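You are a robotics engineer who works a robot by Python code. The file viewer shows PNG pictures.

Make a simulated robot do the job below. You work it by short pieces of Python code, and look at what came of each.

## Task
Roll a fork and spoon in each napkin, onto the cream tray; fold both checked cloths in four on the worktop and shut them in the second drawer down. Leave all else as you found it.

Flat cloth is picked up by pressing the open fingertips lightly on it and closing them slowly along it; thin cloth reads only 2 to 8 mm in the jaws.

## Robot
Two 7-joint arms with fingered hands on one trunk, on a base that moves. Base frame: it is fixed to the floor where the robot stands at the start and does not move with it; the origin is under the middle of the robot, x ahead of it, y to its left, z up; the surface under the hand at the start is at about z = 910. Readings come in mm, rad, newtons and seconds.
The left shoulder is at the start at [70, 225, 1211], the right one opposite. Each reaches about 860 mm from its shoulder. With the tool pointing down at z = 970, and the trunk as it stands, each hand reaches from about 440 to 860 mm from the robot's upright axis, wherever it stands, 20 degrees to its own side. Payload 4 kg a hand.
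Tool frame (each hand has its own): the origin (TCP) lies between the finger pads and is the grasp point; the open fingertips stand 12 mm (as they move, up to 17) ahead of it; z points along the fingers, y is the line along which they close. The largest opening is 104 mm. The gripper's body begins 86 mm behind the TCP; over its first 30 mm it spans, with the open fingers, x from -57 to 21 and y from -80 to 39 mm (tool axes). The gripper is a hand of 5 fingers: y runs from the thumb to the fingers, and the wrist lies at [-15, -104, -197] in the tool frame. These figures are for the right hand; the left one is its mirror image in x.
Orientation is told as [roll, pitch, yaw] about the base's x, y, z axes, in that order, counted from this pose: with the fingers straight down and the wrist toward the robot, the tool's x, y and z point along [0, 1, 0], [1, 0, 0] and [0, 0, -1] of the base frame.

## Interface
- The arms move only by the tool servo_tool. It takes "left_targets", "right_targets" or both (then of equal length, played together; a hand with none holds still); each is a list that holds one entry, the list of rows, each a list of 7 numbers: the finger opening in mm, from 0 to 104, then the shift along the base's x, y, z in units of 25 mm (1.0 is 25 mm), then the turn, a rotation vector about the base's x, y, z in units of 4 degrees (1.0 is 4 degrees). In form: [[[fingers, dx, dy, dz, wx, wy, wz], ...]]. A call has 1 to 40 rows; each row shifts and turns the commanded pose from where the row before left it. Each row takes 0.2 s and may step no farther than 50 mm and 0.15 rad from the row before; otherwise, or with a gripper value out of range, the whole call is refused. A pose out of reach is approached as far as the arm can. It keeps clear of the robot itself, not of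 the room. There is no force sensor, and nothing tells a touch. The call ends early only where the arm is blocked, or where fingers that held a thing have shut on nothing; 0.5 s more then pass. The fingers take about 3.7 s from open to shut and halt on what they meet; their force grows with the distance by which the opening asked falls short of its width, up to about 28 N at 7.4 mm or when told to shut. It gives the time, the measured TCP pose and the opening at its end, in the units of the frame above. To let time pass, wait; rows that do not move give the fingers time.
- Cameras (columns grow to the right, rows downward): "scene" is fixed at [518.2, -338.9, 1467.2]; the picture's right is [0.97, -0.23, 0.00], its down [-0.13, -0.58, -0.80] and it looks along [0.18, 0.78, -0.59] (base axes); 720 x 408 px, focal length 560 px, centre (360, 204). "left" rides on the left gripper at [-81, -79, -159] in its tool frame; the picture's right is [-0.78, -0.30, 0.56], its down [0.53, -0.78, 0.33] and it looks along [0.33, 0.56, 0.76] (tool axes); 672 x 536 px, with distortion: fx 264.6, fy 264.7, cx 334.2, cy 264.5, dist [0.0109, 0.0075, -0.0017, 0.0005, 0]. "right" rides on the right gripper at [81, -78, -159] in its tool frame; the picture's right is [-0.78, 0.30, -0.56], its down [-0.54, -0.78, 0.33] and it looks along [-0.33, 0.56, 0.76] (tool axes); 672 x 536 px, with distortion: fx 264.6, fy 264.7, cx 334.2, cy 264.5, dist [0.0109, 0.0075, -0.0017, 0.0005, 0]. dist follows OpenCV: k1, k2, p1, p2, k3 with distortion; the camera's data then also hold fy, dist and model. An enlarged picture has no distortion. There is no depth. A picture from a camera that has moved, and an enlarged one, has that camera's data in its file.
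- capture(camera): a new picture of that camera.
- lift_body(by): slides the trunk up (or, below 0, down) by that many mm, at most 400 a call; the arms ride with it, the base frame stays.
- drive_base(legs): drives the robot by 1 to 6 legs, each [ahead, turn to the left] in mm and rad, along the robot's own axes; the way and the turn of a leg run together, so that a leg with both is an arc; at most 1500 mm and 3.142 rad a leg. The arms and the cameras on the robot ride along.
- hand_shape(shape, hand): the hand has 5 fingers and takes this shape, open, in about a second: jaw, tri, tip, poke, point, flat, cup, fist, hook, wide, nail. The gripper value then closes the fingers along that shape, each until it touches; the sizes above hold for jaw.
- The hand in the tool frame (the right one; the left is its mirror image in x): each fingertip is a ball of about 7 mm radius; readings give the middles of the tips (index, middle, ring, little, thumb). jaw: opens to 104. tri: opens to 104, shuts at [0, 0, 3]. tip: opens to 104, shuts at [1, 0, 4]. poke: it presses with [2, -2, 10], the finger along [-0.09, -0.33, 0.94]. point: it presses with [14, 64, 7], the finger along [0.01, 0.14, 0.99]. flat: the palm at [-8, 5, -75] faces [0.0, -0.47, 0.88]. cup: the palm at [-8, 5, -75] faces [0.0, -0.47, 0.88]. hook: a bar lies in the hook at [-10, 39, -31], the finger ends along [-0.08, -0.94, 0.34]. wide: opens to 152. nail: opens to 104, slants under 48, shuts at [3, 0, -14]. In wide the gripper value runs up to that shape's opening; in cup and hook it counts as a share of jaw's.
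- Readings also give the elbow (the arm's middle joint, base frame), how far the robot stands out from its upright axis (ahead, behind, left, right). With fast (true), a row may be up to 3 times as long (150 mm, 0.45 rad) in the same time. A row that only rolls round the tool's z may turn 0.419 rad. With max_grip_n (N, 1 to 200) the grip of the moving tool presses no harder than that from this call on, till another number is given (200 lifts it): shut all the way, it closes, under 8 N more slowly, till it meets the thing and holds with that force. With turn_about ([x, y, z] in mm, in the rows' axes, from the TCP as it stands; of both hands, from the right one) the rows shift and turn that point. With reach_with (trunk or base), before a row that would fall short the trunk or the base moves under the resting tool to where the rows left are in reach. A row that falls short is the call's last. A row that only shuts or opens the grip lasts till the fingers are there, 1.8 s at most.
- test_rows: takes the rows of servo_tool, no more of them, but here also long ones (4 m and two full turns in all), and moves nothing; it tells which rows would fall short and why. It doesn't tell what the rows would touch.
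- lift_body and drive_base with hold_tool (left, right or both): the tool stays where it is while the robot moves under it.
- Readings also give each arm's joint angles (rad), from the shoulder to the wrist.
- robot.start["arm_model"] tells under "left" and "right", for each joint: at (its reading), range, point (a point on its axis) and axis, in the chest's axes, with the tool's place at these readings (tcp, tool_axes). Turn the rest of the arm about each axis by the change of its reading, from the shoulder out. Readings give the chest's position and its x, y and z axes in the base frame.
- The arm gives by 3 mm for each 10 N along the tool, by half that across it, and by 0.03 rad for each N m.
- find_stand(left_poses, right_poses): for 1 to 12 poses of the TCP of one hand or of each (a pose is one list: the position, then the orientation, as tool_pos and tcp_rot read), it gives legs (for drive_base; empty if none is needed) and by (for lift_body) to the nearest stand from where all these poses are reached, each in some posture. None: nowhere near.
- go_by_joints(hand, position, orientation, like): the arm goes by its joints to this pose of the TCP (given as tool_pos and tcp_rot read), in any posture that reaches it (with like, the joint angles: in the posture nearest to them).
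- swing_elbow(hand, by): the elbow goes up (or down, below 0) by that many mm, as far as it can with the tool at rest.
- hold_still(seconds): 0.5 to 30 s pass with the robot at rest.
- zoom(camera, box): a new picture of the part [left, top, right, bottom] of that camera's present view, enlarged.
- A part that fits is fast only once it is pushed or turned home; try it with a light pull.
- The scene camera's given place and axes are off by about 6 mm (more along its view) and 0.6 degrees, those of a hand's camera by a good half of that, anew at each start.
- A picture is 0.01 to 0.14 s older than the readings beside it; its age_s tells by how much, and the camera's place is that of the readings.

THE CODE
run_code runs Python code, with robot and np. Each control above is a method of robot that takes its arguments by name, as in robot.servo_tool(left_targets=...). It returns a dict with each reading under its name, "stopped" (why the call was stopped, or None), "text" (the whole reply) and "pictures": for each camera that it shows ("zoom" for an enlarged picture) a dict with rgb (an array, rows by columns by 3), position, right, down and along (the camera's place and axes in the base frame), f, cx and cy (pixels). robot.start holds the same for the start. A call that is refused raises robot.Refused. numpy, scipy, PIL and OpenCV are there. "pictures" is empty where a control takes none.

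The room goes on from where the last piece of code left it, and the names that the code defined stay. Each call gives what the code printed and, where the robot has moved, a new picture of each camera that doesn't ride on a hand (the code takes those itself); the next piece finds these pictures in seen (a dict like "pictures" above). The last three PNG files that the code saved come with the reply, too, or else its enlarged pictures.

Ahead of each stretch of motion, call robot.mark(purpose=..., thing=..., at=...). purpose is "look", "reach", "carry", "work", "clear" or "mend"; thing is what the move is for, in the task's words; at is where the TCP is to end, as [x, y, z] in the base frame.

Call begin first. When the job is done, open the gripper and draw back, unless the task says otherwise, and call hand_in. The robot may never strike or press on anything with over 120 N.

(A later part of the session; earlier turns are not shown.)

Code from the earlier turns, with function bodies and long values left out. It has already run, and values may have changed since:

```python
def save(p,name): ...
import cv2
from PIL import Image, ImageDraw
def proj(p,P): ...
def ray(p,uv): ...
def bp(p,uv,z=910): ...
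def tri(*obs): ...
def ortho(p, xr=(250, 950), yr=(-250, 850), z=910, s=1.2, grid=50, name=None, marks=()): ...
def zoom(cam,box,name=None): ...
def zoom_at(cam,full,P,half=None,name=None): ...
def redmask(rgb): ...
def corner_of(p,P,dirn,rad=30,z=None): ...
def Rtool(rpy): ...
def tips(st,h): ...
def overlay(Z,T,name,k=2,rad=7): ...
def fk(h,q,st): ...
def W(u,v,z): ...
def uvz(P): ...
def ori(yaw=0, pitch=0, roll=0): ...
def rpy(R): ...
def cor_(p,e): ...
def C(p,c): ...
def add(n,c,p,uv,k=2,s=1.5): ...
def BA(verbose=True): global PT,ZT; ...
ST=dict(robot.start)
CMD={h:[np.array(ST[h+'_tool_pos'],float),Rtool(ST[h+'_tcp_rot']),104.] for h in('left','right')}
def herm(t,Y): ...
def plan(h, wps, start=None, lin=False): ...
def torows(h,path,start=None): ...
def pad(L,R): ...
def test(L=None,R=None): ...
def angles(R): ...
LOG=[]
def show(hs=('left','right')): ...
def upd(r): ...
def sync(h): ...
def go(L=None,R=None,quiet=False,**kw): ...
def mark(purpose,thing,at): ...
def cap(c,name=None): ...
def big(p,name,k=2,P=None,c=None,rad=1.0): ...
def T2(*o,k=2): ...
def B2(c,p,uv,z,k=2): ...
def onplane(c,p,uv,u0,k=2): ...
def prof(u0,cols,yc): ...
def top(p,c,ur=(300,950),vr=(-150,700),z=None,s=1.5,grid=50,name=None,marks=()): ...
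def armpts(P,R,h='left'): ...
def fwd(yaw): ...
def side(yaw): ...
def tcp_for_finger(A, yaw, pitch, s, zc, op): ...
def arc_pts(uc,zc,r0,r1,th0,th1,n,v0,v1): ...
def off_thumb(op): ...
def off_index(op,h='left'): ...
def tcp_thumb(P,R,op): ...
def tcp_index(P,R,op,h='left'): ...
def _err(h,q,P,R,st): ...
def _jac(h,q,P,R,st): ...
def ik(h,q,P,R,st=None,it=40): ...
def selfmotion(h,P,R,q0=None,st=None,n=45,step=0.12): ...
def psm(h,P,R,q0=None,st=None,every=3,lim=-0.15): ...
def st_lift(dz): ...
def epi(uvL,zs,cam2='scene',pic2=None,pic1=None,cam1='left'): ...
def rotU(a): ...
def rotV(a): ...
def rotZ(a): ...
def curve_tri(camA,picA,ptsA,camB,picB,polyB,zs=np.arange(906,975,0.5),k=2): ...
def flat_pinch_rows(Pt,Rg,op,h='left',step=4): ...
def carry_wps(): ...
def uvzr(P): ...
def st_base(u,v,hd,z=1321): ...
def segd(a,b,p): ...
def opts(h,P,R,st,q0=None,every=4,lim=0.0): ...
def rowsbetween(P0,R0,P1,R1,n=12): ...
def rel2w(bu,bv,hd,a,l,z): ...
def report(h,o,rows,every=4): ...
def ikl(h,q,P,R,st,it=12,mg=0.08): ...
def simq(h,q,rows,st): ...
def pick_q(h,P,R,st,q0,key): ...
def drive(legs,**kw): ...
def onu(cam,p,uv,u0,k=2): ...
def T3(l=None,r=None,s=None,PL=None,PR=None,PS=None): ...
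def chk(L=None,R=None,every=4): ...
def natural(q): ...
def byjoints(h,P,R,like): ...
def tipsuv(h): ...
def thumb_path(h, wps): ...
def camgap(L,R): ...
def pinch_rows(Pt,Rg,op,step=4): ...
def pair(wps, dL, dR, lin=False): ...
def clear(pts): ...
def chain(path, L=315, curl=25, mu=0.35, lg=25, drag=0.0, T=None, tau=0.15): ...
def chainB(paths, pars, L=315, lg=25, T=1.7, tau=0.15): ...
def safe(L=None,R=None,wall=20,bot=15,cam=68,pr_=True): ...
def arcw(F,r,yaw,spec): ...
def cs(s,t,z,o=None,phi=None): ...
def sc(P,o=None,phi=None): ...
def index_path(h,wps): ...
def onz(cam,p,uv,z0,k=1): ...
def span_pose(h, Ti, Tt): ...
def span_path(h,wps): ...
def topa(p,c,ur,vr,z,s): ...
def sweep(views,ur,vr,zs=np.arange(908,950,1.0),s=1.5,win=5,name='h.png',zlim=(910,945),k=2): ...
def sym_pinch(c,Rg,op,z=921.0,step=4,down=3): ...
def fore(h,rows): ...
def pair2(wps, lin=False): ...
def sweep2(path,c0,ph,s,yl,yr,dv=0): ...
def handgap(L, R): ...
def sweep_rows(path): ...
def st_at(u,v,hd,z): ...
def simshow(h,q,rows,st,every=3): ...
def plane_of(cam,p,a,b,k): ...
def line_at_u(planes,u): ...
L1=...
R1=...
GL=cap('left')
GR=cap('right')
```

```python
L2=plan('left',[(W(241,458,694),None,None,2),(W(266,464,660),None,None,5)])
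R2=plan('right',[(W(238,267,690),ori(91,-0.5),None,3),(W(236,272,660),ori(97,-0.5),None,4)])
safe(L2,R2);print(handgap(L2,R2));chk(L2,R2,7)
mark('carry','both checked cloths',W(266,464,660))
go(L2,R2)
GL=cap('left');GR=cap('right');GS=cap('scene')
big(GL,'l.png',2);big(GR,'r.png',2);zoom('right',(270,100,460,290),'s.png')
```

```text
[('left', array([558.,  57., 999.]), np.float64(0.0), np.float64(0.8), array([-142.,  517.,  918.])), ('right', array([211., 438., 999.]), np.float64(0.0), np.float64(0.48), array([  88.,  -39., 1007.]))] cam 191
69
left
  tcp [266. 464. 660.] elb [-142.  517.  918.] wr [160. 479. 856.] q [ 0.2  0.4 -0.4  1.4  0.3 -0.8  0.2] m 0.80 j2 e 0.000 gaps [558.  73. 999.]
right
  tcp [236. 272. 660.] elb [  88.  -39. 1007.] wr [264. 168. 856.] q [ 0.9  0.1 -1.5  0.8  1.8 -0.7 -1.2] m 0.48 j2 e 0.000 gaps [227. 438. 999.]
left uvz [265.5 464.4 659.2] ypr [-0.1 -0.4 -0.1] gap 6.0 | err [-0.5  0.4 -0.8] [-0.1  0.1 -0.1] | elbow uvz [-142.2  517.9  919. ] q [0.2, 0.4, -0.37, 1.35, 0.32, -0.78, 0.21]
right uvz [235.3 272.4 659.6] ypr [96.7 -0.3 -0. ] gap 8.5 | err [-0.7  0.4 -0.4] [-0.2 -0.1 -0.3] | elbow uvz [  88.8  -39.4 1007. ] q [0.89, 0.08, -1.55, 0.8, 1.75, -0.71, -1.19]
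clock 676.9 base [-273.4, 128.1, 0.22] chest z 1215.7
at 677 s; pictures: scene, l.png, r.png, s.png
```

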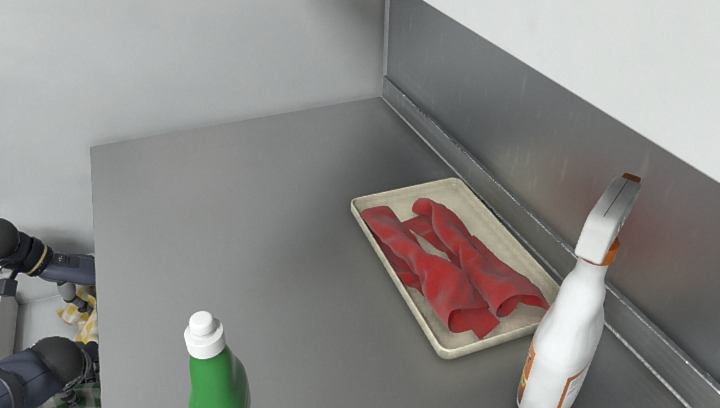

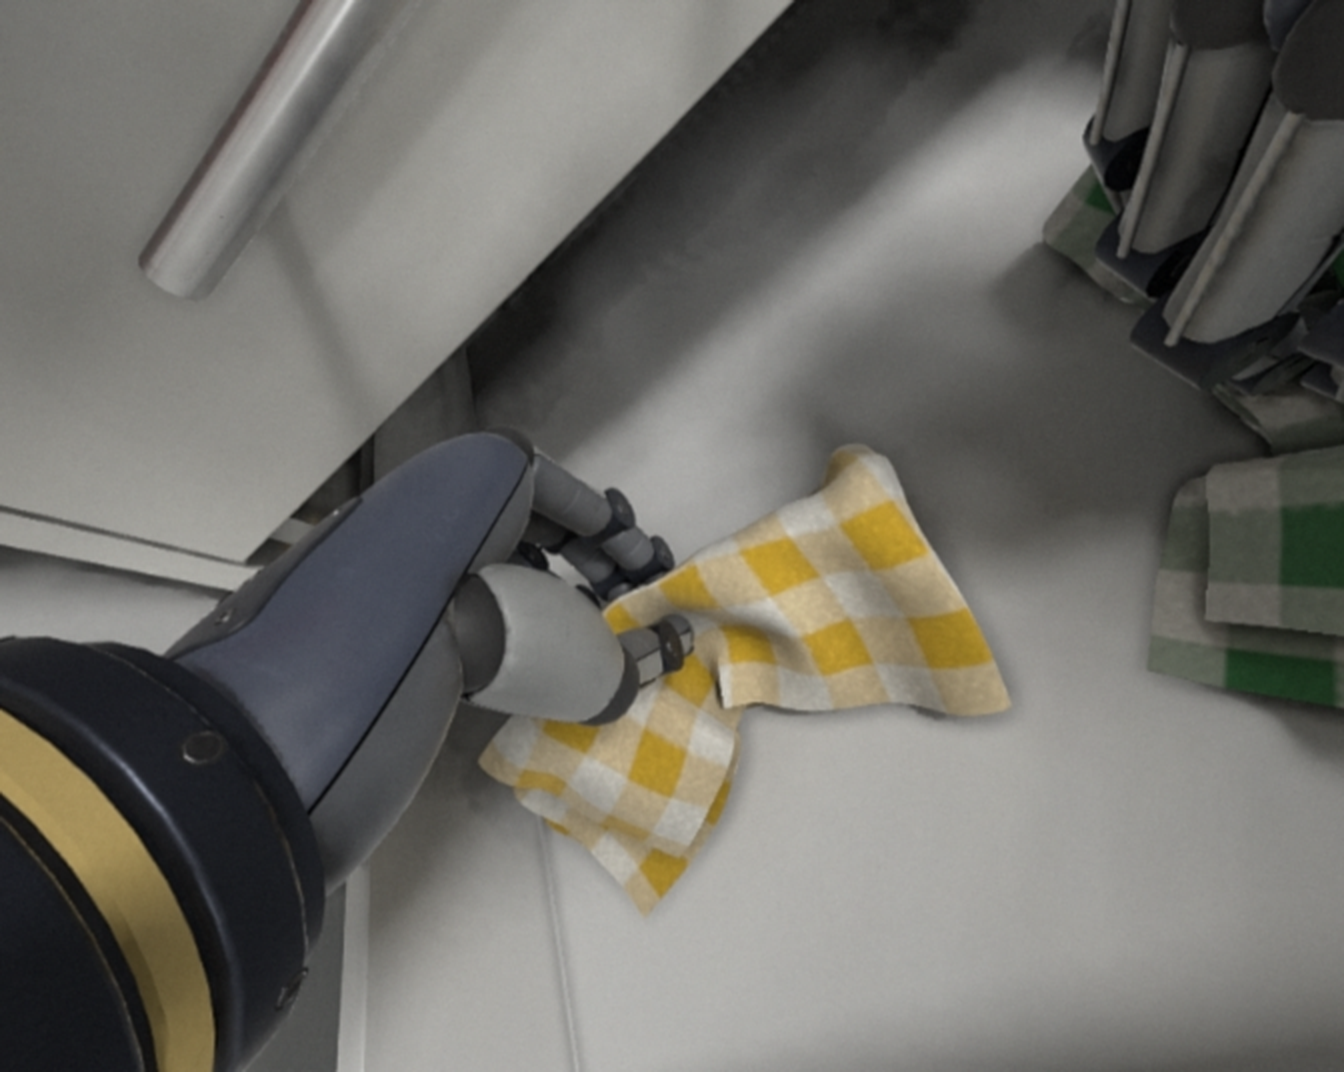

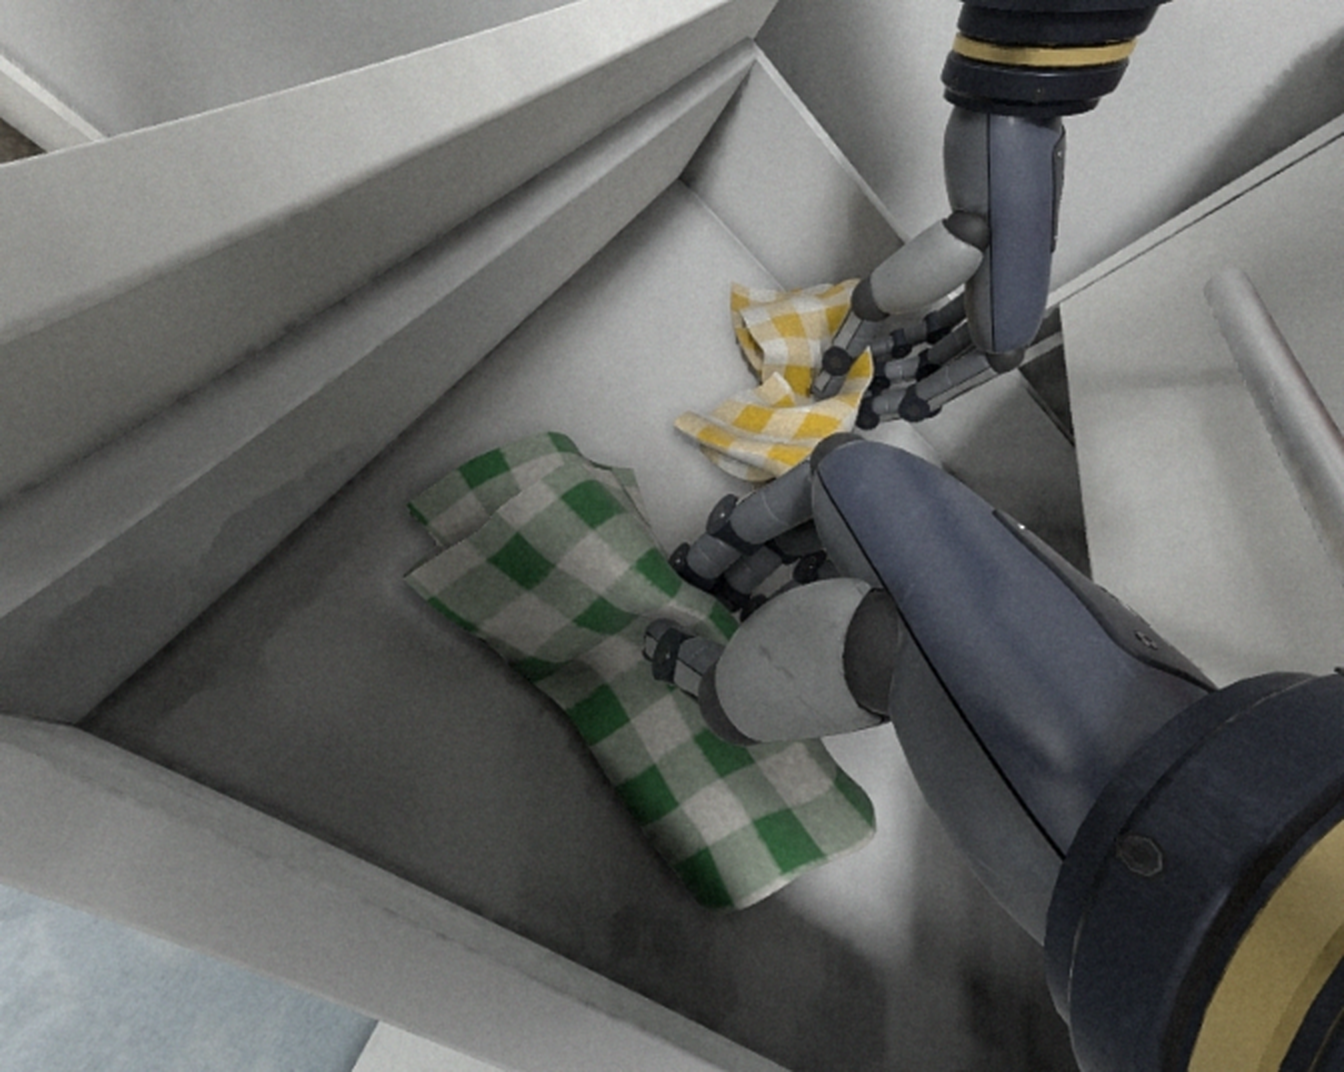

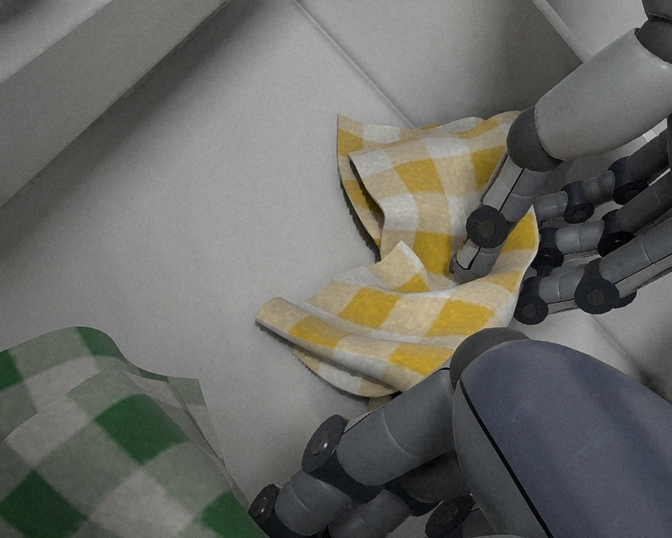

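```python
print(T3(l=(647,912),r=(733,283)),T3(l=(1010,705),r=(675,423)),T3(l=(1148,668),r=(632,467)),T3(l=(725,706),r=(781,374)))
for z in (620,624,628): print(z,onz('right',GR,(680,180),z,2),onz('right',GR,(76,725),z,2))
for s in LOG[-6:-3]: print(s['left_tool_pos'],s['left_fingertips'])
```

```text
(array([185.1, 526.8, 625.3]), array([0.8, 0.8])) (array([200.9, 381.9, 633.4]), array([0.4, 0.4])) (array([197. , 348.4, 625.5]), array([0.9, 0.9])) (array([234. , 458.8, 646.4]), array([0.9, 0.9]))
620 [114.6 577.6 620. ] [119.9 175.4 620. ]
624 [115.6 569.6 624. ] [120.7 175.7 624. ]
628 [116.5 561.5 628. ] [121.6 175.9 628. ]
[385.2, 449.6, 973.8] [[-6.1, 39.1, 4.1], [10.4, 40.0, 3.6], [28.1, 39.7, 0.5], [42.0, 42.1, -11.9], [0.1, -41.1, 3.3]]
[382.0, 449.0, 926.6] [[-6.1, 10.8, 3.8], [10.5, 12.6, 2.1], [28.0, 9.6, 0.3], [41.4, 10.8, -11.7], [-1.1, -5.2, 0.6]]
[383.4, 449.5, 981.2] [[-6.1, 10.8, 3.8], [11.1, 10.7, 3.9], [26.8, 6.6, 0.9], [41.5, 6.9, -12.4], [-0.8, -7.0, 2.1]]
at 677 s; pictures: none, as the robot has not moved
```

```python
L3=plan('left',[(W(266,464,638.5),None,None,4)])
R3=plan('right',[(W(236,274,638.5),ori(97,-0.5),None,4)])
safe(L3,R3)
mark('carry','both checked cloths',W(266,464,638.5))
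go(L3,R3)
print(ST['left_fingertips'],ST['right_fingertips'])
GL=cap('left');GR=cap('right');GS=cap('scene')
big(GL,'l.png',2);big(GR,'r.png',2);zoom('right',(270,100,460,290),'s.png')
```

```text
[('left', array([559.,  74., 999.]), np.float64(0.0), np.float64(0.78), array([-138.,  511.,  917.])), ('right', array([229., 436., 999.]), np.float64(0.0), np.float64(0.41), array([ 78., -17., 998.]))] cam 199
left uvz [266.7 464.8 642.5] ypr [-0.1 -0.8  0. ] gap 6.2 | err [0.7 0.8 4. ] [ 0.  -0.3 -0.1] | elbow uvz [-137.9  512.3  918. ] q [0.22, 0.38, -0.38, 1.28, 0.31, -0.72, 0.2]
right uvz [235.5 275.9 642.6] ypr [97.2 -0.6  0. ] gap 8.5 | err [-0.5  1.9  4.1] [0.1 0.  0.2] | elbow uvz [ 78.5 -17.  999. ] q [0.85, 0.0, -1.5, 0.65, 1.78, -0.73, -1.33]
clock 678.2 base [-273.4, 128.1, 0.22] chest z 1216.0
[[-6.1, 10.8, 3.8], [11.1, 10.7, 3.9], [26.8, 6.6, 0.9], [41.5, 6.9, -12.4], [-1.3, -5.8, 1.2]] [[4.6, 10.8, 3.9], [-11.0, 10.0, 2.7], [-28.5, 5.6, 0.2], [-42.9, 9.1, -11.8], [3.1, -4.2, 0.1]]
at 679 s; pictures: scene, l.png, r.png, s.png
```

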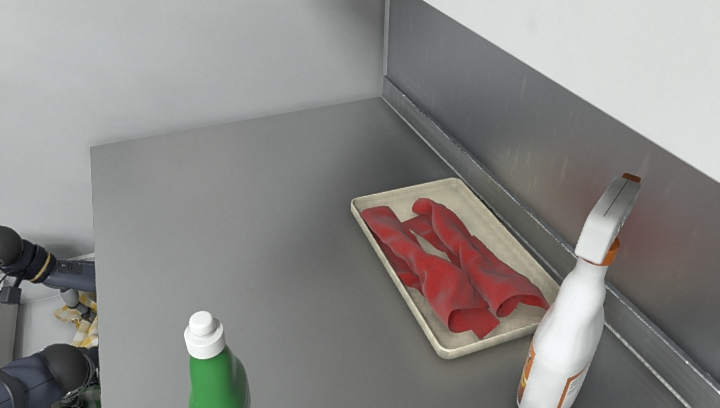

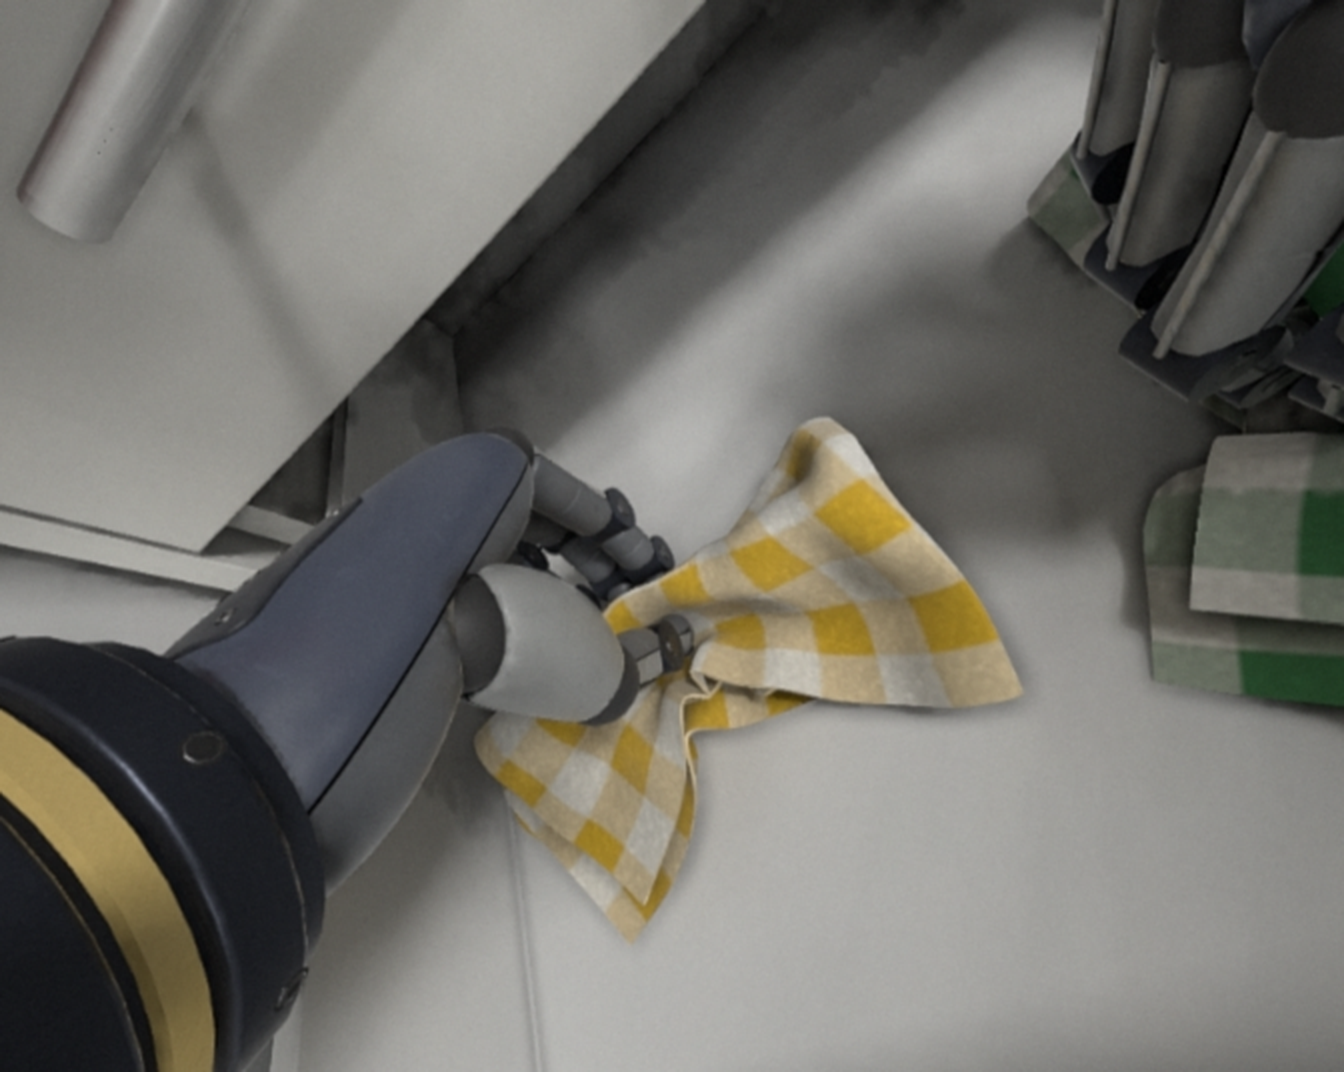

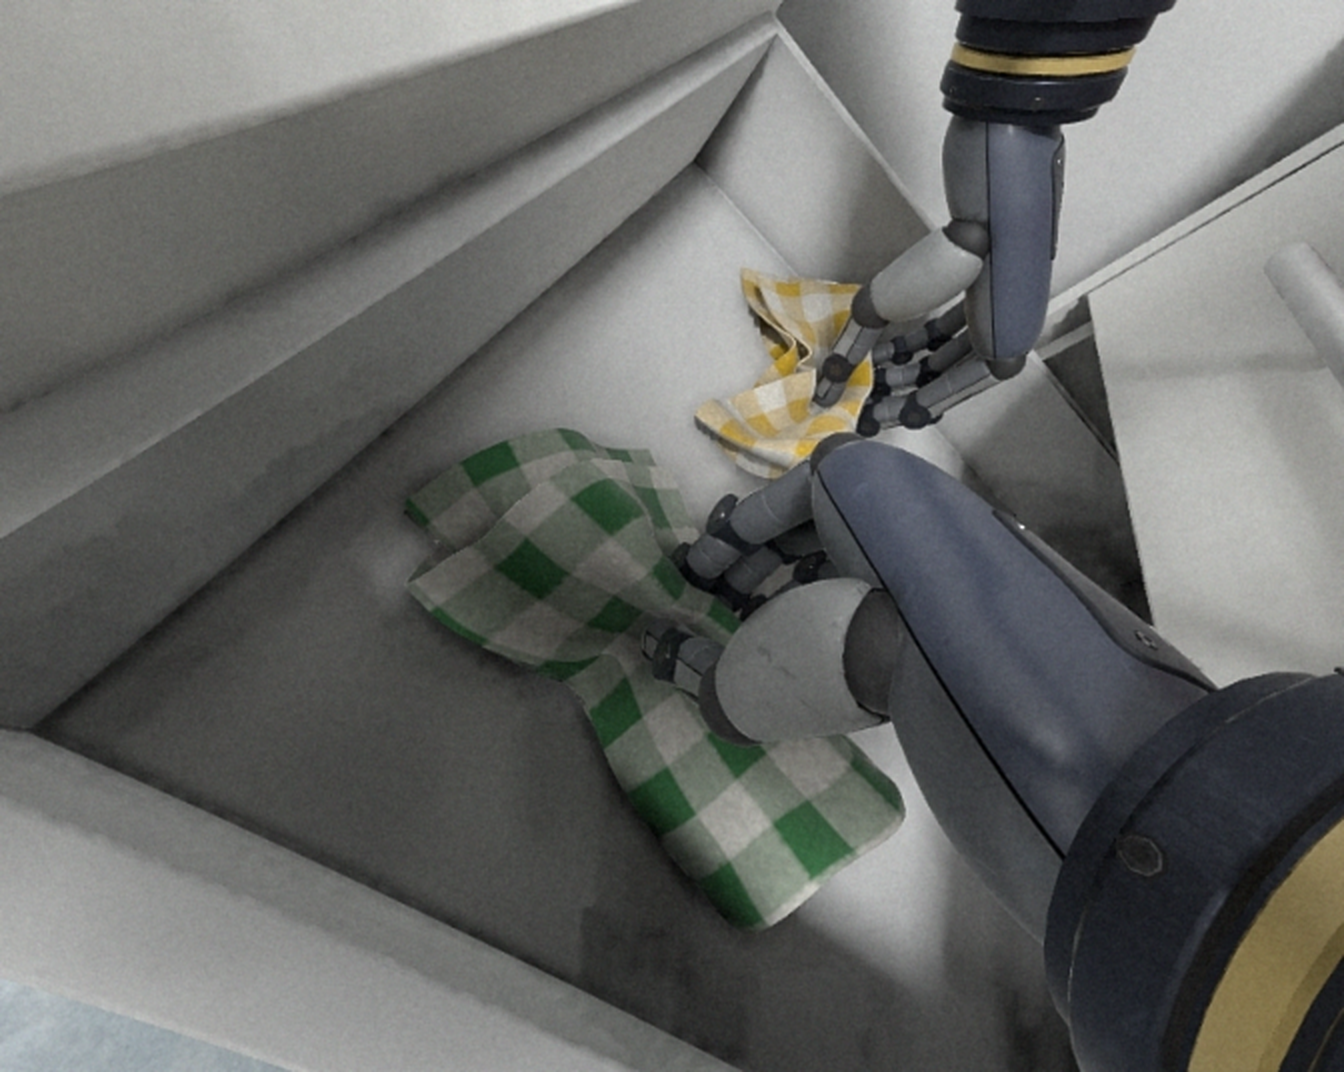

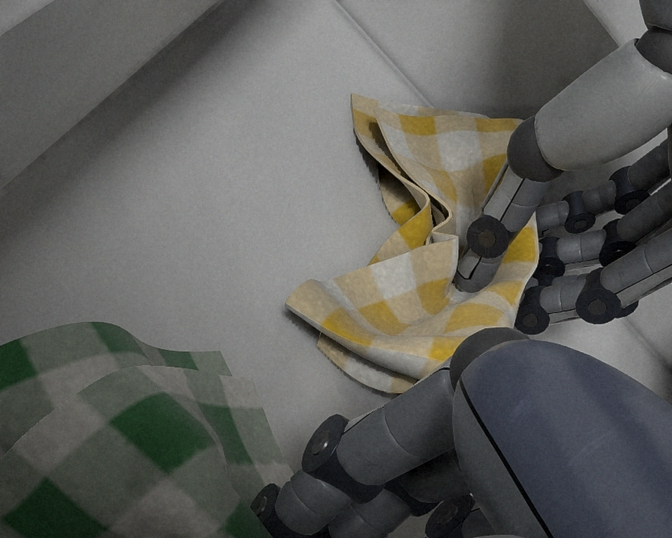

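```python
ops=[8,13,18,23,28,33,38,43,48,53,58,63,68,72,72]
Rl=CMD['left'][1];Rr=CMD['right'][1]
L4=[(W(266,464,640.2),Rl,o) for o in ops];R4=[(W(236,274,640.2),Rr,o) for o in ops]
safe(L4,R4)
mark('work','both checked cloths',W(266,464,640.2))
go(L4,R4)
print(ST['left_fingertips'],ST['right_fingertips'])
GL=cap('left');GR=cap('right');GS=cap('scene')
big(GL,'l.png',2);big(GR,'r.png',2);zoom('right',(270,100,460,290),'s.png')
```

```text
[('left', array([562.,  80., 999.]), np.float64(0.0), np.float64(0.78), array([-138.,  510.,  918.])), ('right', array([238., 436., 999.]), np.float64(0.0), np.float64(0.4), array([ 76., -16., 999.]))] cam 199
left uvz [265.9 464.6 639.2] ypr [-0.1 -0.4 -0.1] gap 69.0 | err [-0.1  0.6 -1. ] [-0.1  0.1 -0.1] | elbow uvz [-138.   511.3  917. ] q [0.21, 0.38, -0.38, 1.27, 0.32, -0.72, 0.2]
right uvz [235.7 274.4 640.2] ypr [97.1 -0.2  0.1] gap 72.5 | err [-0.3  0.4  0. ] [-0.3  0.   0.1] | elbow uvz [ 78.4 -18.  999. ] q [0.85, 0.01, -1.5, 0.66, 1.78, -0.73, -1.32]
clock 684.6 base [-273.4, 128.1, 0.22] chest z 1215.8
[[-7.1, 41.9, 3.9], [10.8, 43.0, 3.4], [28.4, 43.6, -0.1], [42.1, 43.6, -13.2], [-0.3, -44.3, 3.1]] [[6.5, 42.8, 3.1], [-12.4, 42.4, 4.7], [-28.6, 44.2, 0.3], [-41.9, 44.5, -13.3], [-0.5, -45.4, 2.9]]
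at 685 s; pictures: scene, l.png, r.png, s.png
```

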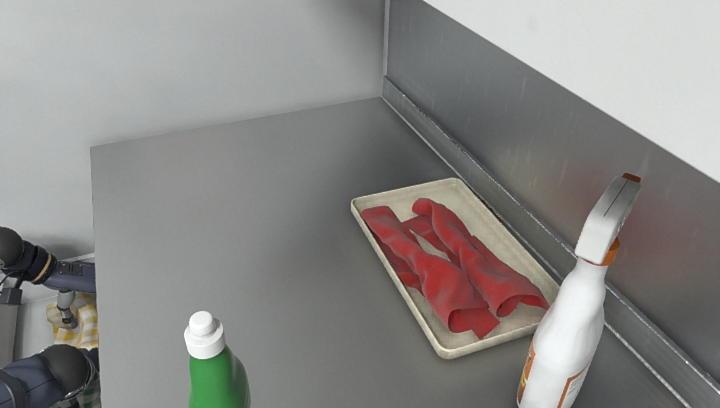

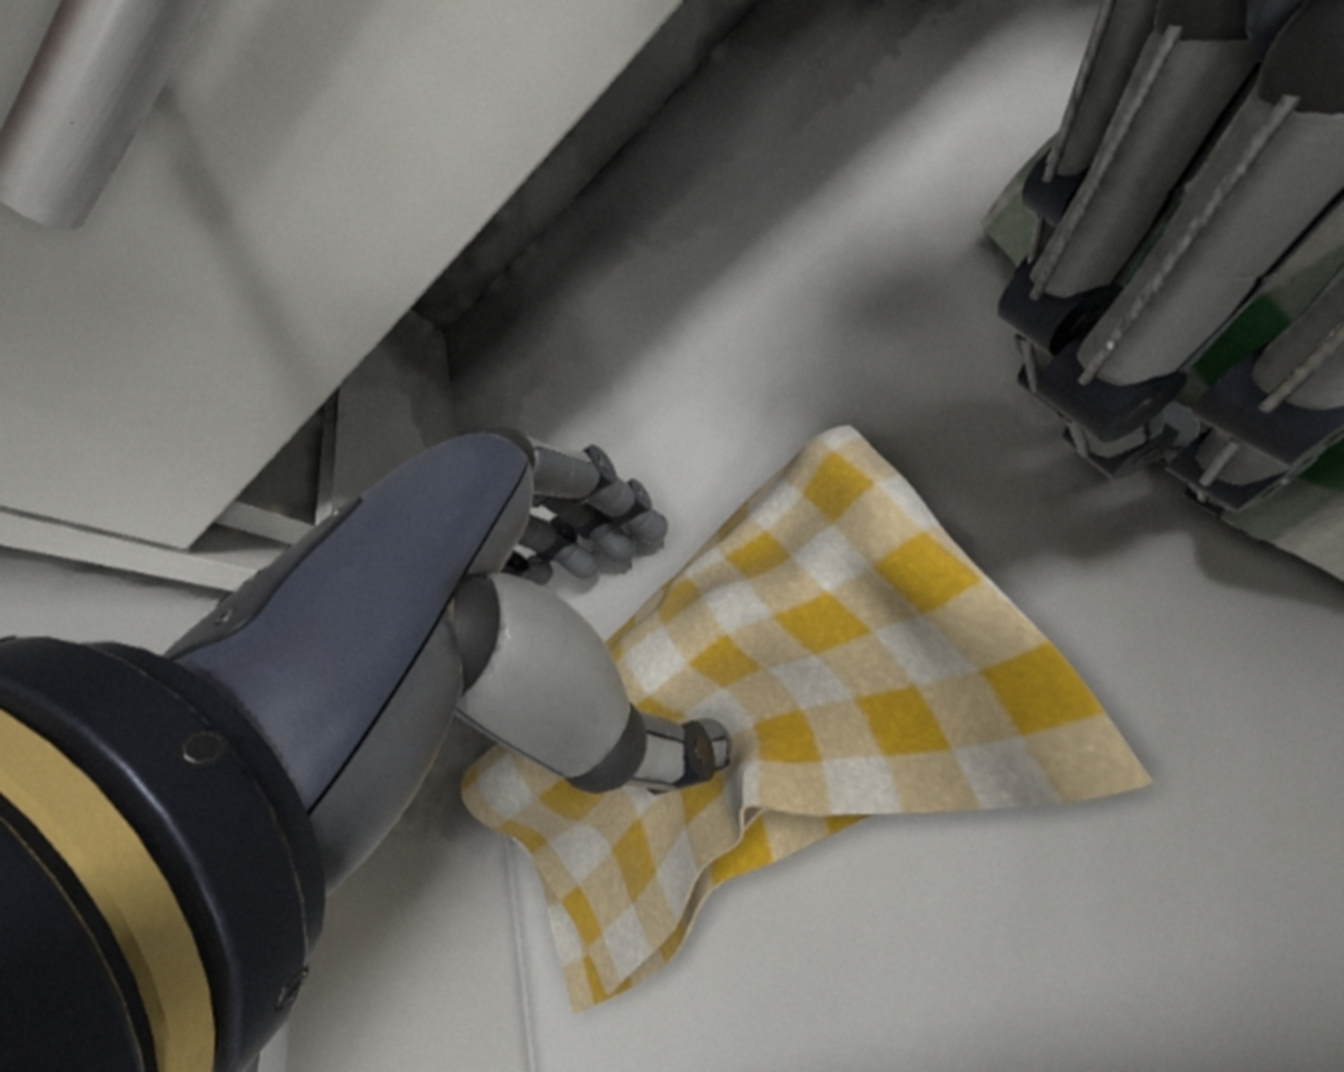

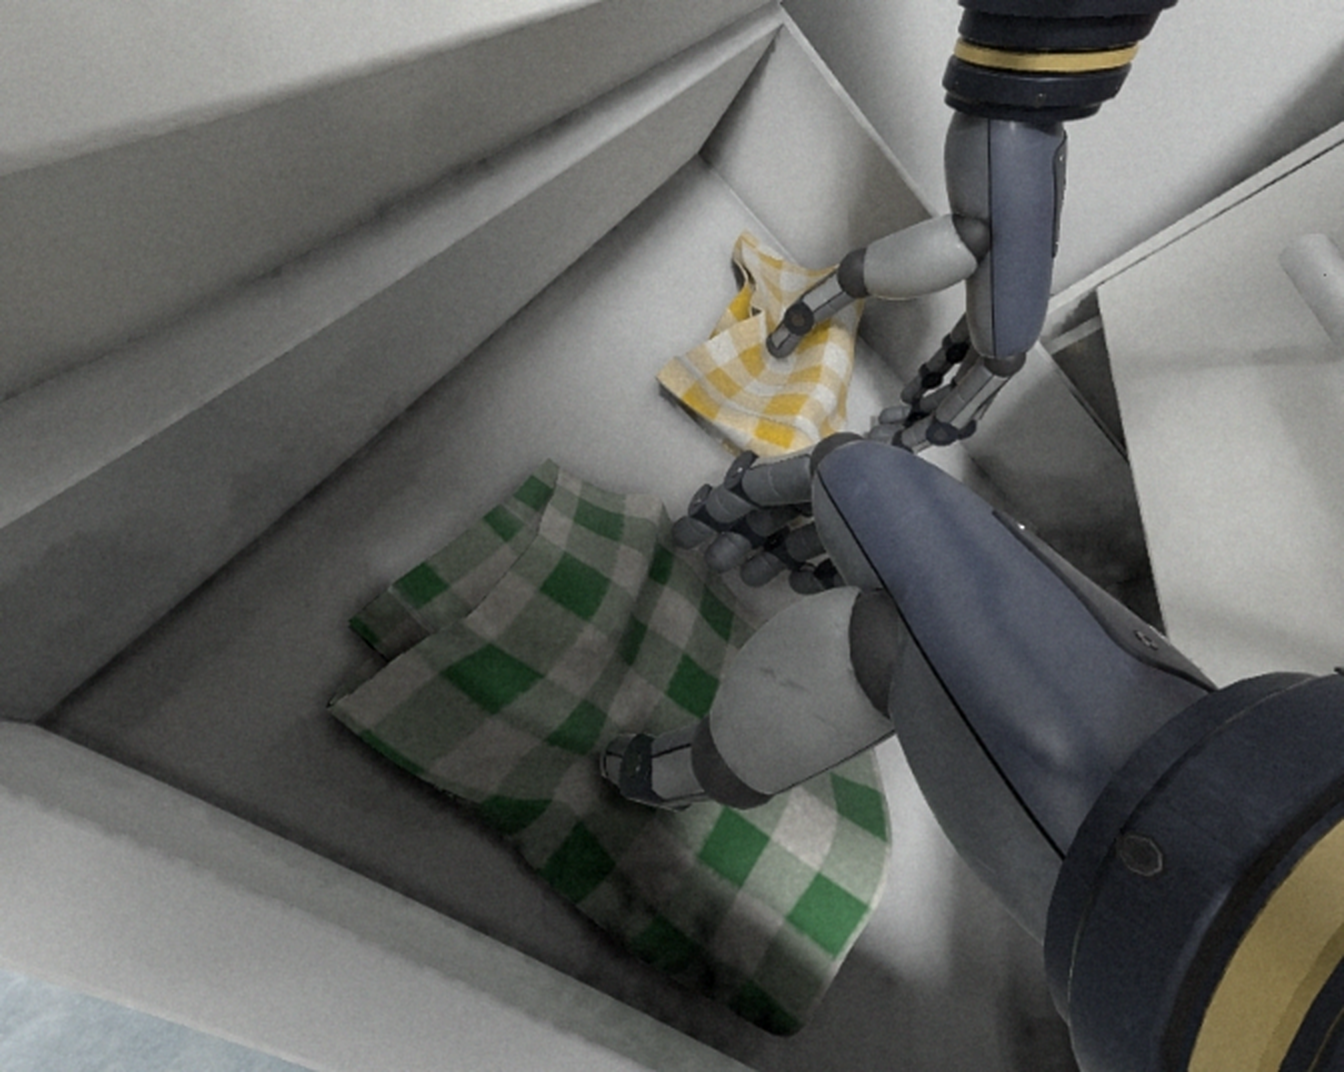

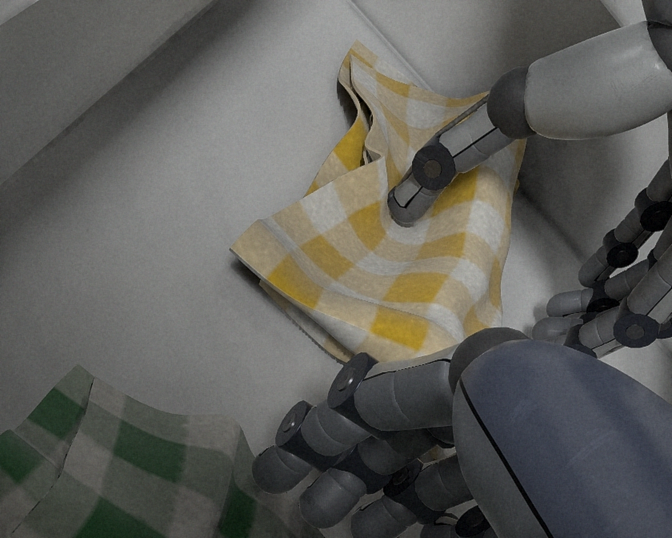

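```python
top(GL,'left',(100,400),(160,600),z=628,s=2.6,grid=25,name='l.png');top(GR,'right',(100,400),(160,600),z=628,s=2.6,grid=25,name='r.png')
zoom('left',(220,190,600,520),'s.png')
```

```text
at 685 s; pictures: l.png, r.png, s.png
```

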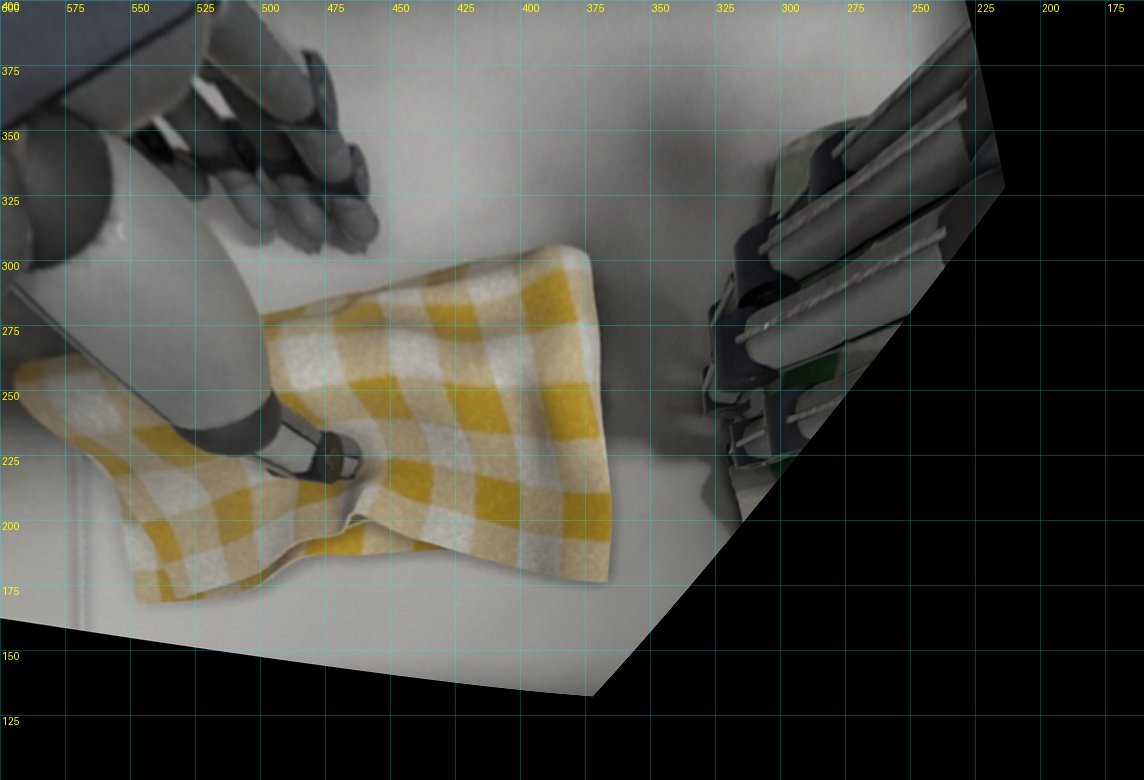

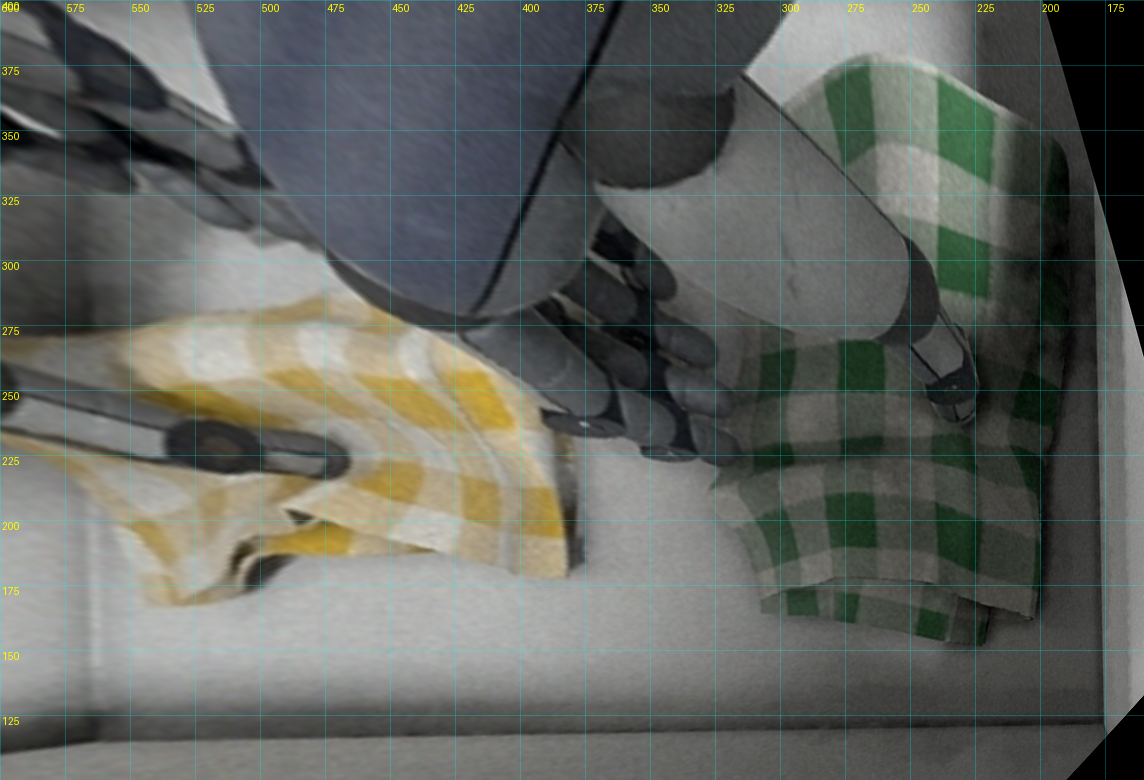

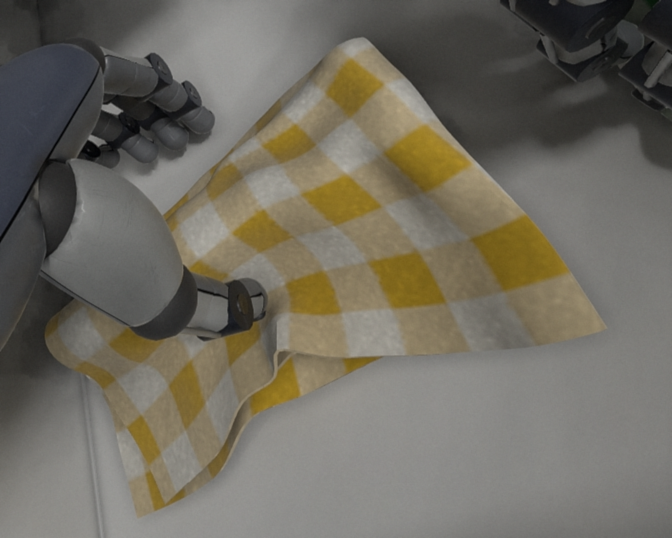

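```python
ZL=zoom('left',(220,190,600,520));ZR=zoom('right',(290,90,470,270),'r.png')
Hf=sweep([('left',GL),('right',GR)],(150,330),(350,600),zs=np.arange(620,675,1.0),s=1.5,win=5,name='h.png',zlim=(624,670),k=2)
for u in (200,220,240,255,270,285): print(u,[Hf(u,v) for v in (390,410,430,450,470,490,510,530)])
zoom('scene',(30,280,110,408),'s.png')
```

```text
200 [(np.float64(628.0), 0.65), (np.float64(633.0), 0.88), (np.float64(634.0), 0.9), (np.float64(646.0), 0.7), (np.float64(663.0), 0.78), (np.float64(637.0), 0.86), (np.float64(634.0), 0.66), (np.float64(633.0), 0.87)]
220 [(np.float64(625.0), 0.61), (np.float64(651.0), 0.78), (np.float64(631.0), 0.83), (np.float64(624.0), 0.74), (np.float64(627.0), 0.65), (np.float64(623.0), 0.71), (np.float64(667.0), 0.18), (np.float64(629.0), 0.52)]
240 [(np.float64(622.0), 0.76), (np.float64(652.0), 0.89), (np.float64(652.0), 0.6), (np.float64(671.0), 0.9), (np.float64(653.0), 0.85), (np.float64(663.0), 0.26), (np.float64(621.0), 0.44), (np.float64(645.0), 0.36)]
255 [(np.float64(668.0), 0.64), (np.float64(628.0), 0.78), (np.float64(636.0), 0.87), (np.float64(625.0), 0.8), (np.float64(651.0), 0.9), (np.float64(634.0), 0.22), (np.float64(622.0), 0.73), (np.float64(661.0), 0.24)]
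270 [(np.float64(634.0), 0.65), (np.float64(638.0), 0.56), (np.float64(622.0), 0.45), (np.float64(645.0), 0.82), (np.float64(657.0), 0.73), (np.float64(620.0), 0.91), (np.float64(674.0), 0.74), (np.float64(664.0), 0.28)]
285 [(np.float64(625.0), 0.36), (np.float64(624.0), 0.66), (np.float64(626.0), 0.63), (np.float64(646.0), 0.7), (np.float64(643.0), 0.97), (np.float64(639.0), 0.9), (np.float64(620.0), 0.43), (np.float64(655.0), 0.7)]
at 685 s; pictures: r.png, h.png, s.png
```

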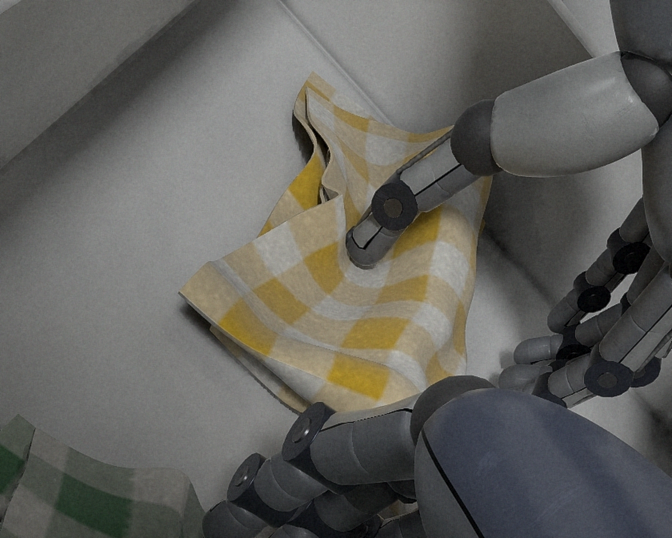

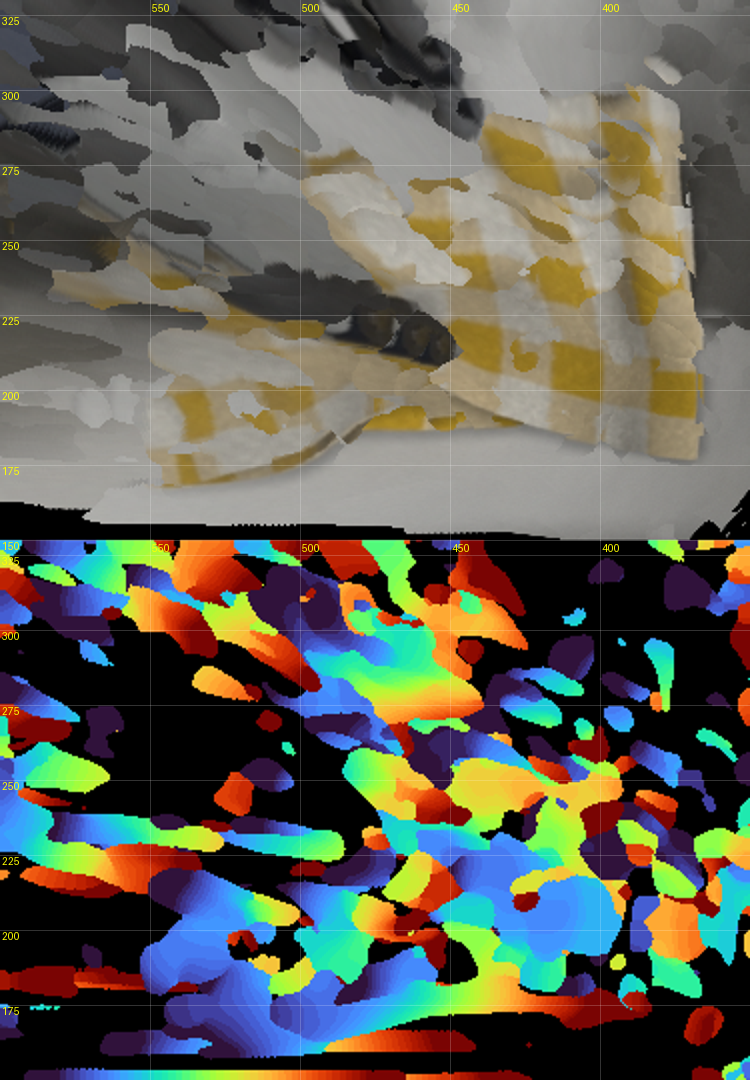

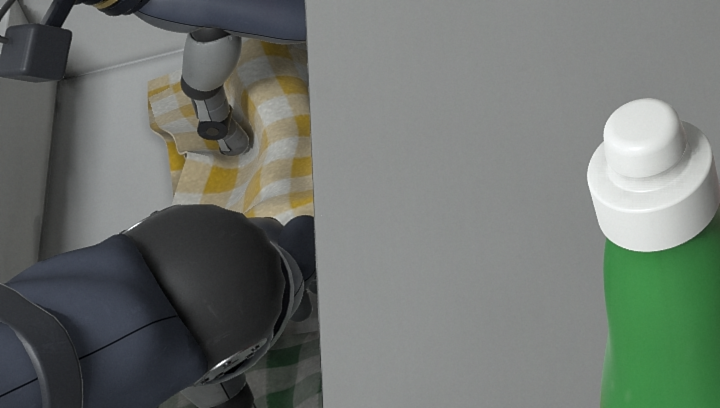

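```python
def T4(a,b):
    X,e=tri((C(GL,'left'),np.array(a)/2),(C(ZR,'right'),np.array(b,float)));return np.round(uvz(X),1),np.round(e,1)
for n,a,b in [('A',(1045,690),(245,325)),('D',(900,722),(283,297)),('G',(785,738),(325,268)),('B',(925,570),(358,378)),('E',(820,622),(385,335)),('H',(722,662),(408,290)),('w1',(730,608),(430,325)),('w2',(650,660),(443,275)),('F',(755,552),(447,355)),('nr',(1152,783),(180,292)),('nl',(578,1012),(316,72)),('notch',(748,808),(342,195)),('leftend',(463,790),(470,135))]:
    print(n,T4(a,b))
print(tipsuv('left'),tipsuv('right'))
I=Image.fromarray(ZR['rgb']).resize((1344,1076),Image.LANCZOS);I.save('r.png')
```

```text
A (array([198.2, 373.8, 643.2]), array([1., 1.]))
D (array([205.5, 407.6, 634.9]), array([0.7, 0.7]))
G (array([214.2, 441.1, 632.1]), array([0.9, 0.9]))
B (array([233.4, 380.3, 653.2]), array([0.3, 0.3]))
E (array([236.5, 411.3, 649.7]), array([0.7, 0.7]))
H (array([239.9, 445.2, 647.3]), array([0.3, 0.3]))
w1 (array([252.3, 434.6, 650.5]), array([0.8, 0.8]))
w2 (array([251.5, 469.5, 648.1]), array([1.1, 1.1]))
F (array([259.3, 417.4, 658.1]), array([1.9, 1.9]))
nr (array([176.7, 367.8, 640.4]), array([0.2, 0.2]))
nl (array([167.6, 546.2, 627.2]), array([0.2, 0.2]))
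notch (array([199.9, 452.4, 649.5]), array([0., 0.]))
leftend (array([238.5, 561. , 652.9]), array([4.2, 4.2]))
[[307.8 457.5 635.6]
 [309.  475.4 636.1]
 [309.6 493.  639.5]
 [309.5 506.7 652.6]
 [221.7 464.4 635.8]] [[223.9 316.1 637.3]
 [242.7 318.1 635.6]
 [258.6 321.8 640. ]
 [271.8 323.7 653.6]
 [241.7 229.4 637.1]]
at 685 s; pictures: r.png
```

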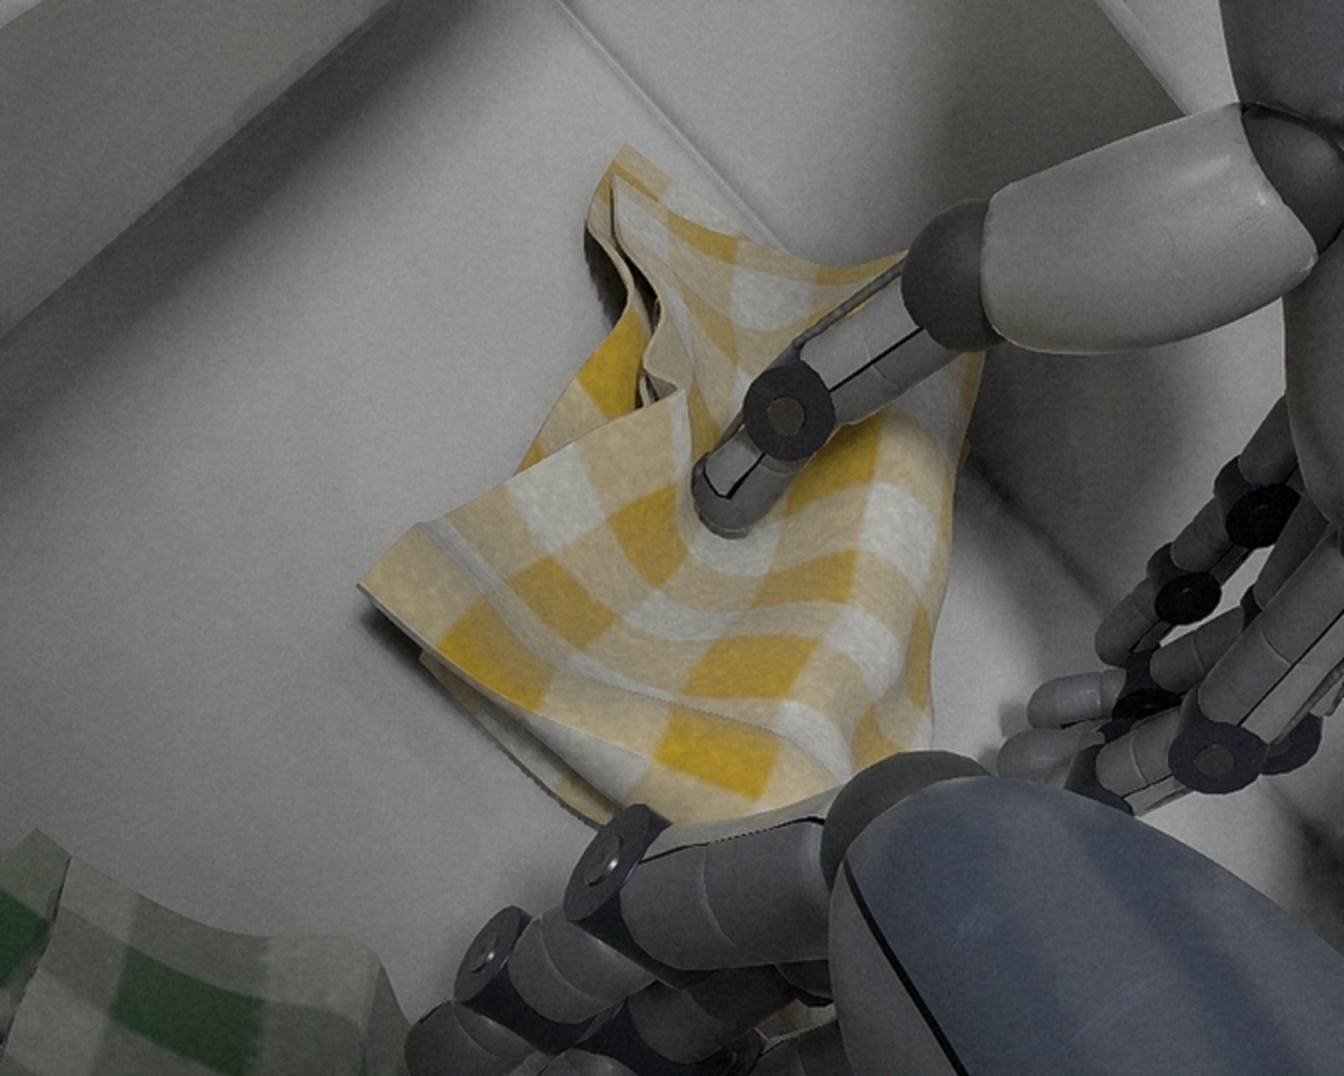

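```python
p=zoom('right',(150,210,470,530));Image.fromarray(cv2.convertScaleAbs(p['rgb'],alpha=1.7)).resize((1344,1076),Image.LANCZOS).save('r.png')
p=zoom('left',(470,60,672,330));Image.fromarray(cv2.convertScaleAbs(p['rgb'],alpha=1.7)).resize((1344,1076),Image.LANCZOS).save('l.png')
```

```text
at 685 s; pictures: r.png, l.png
```

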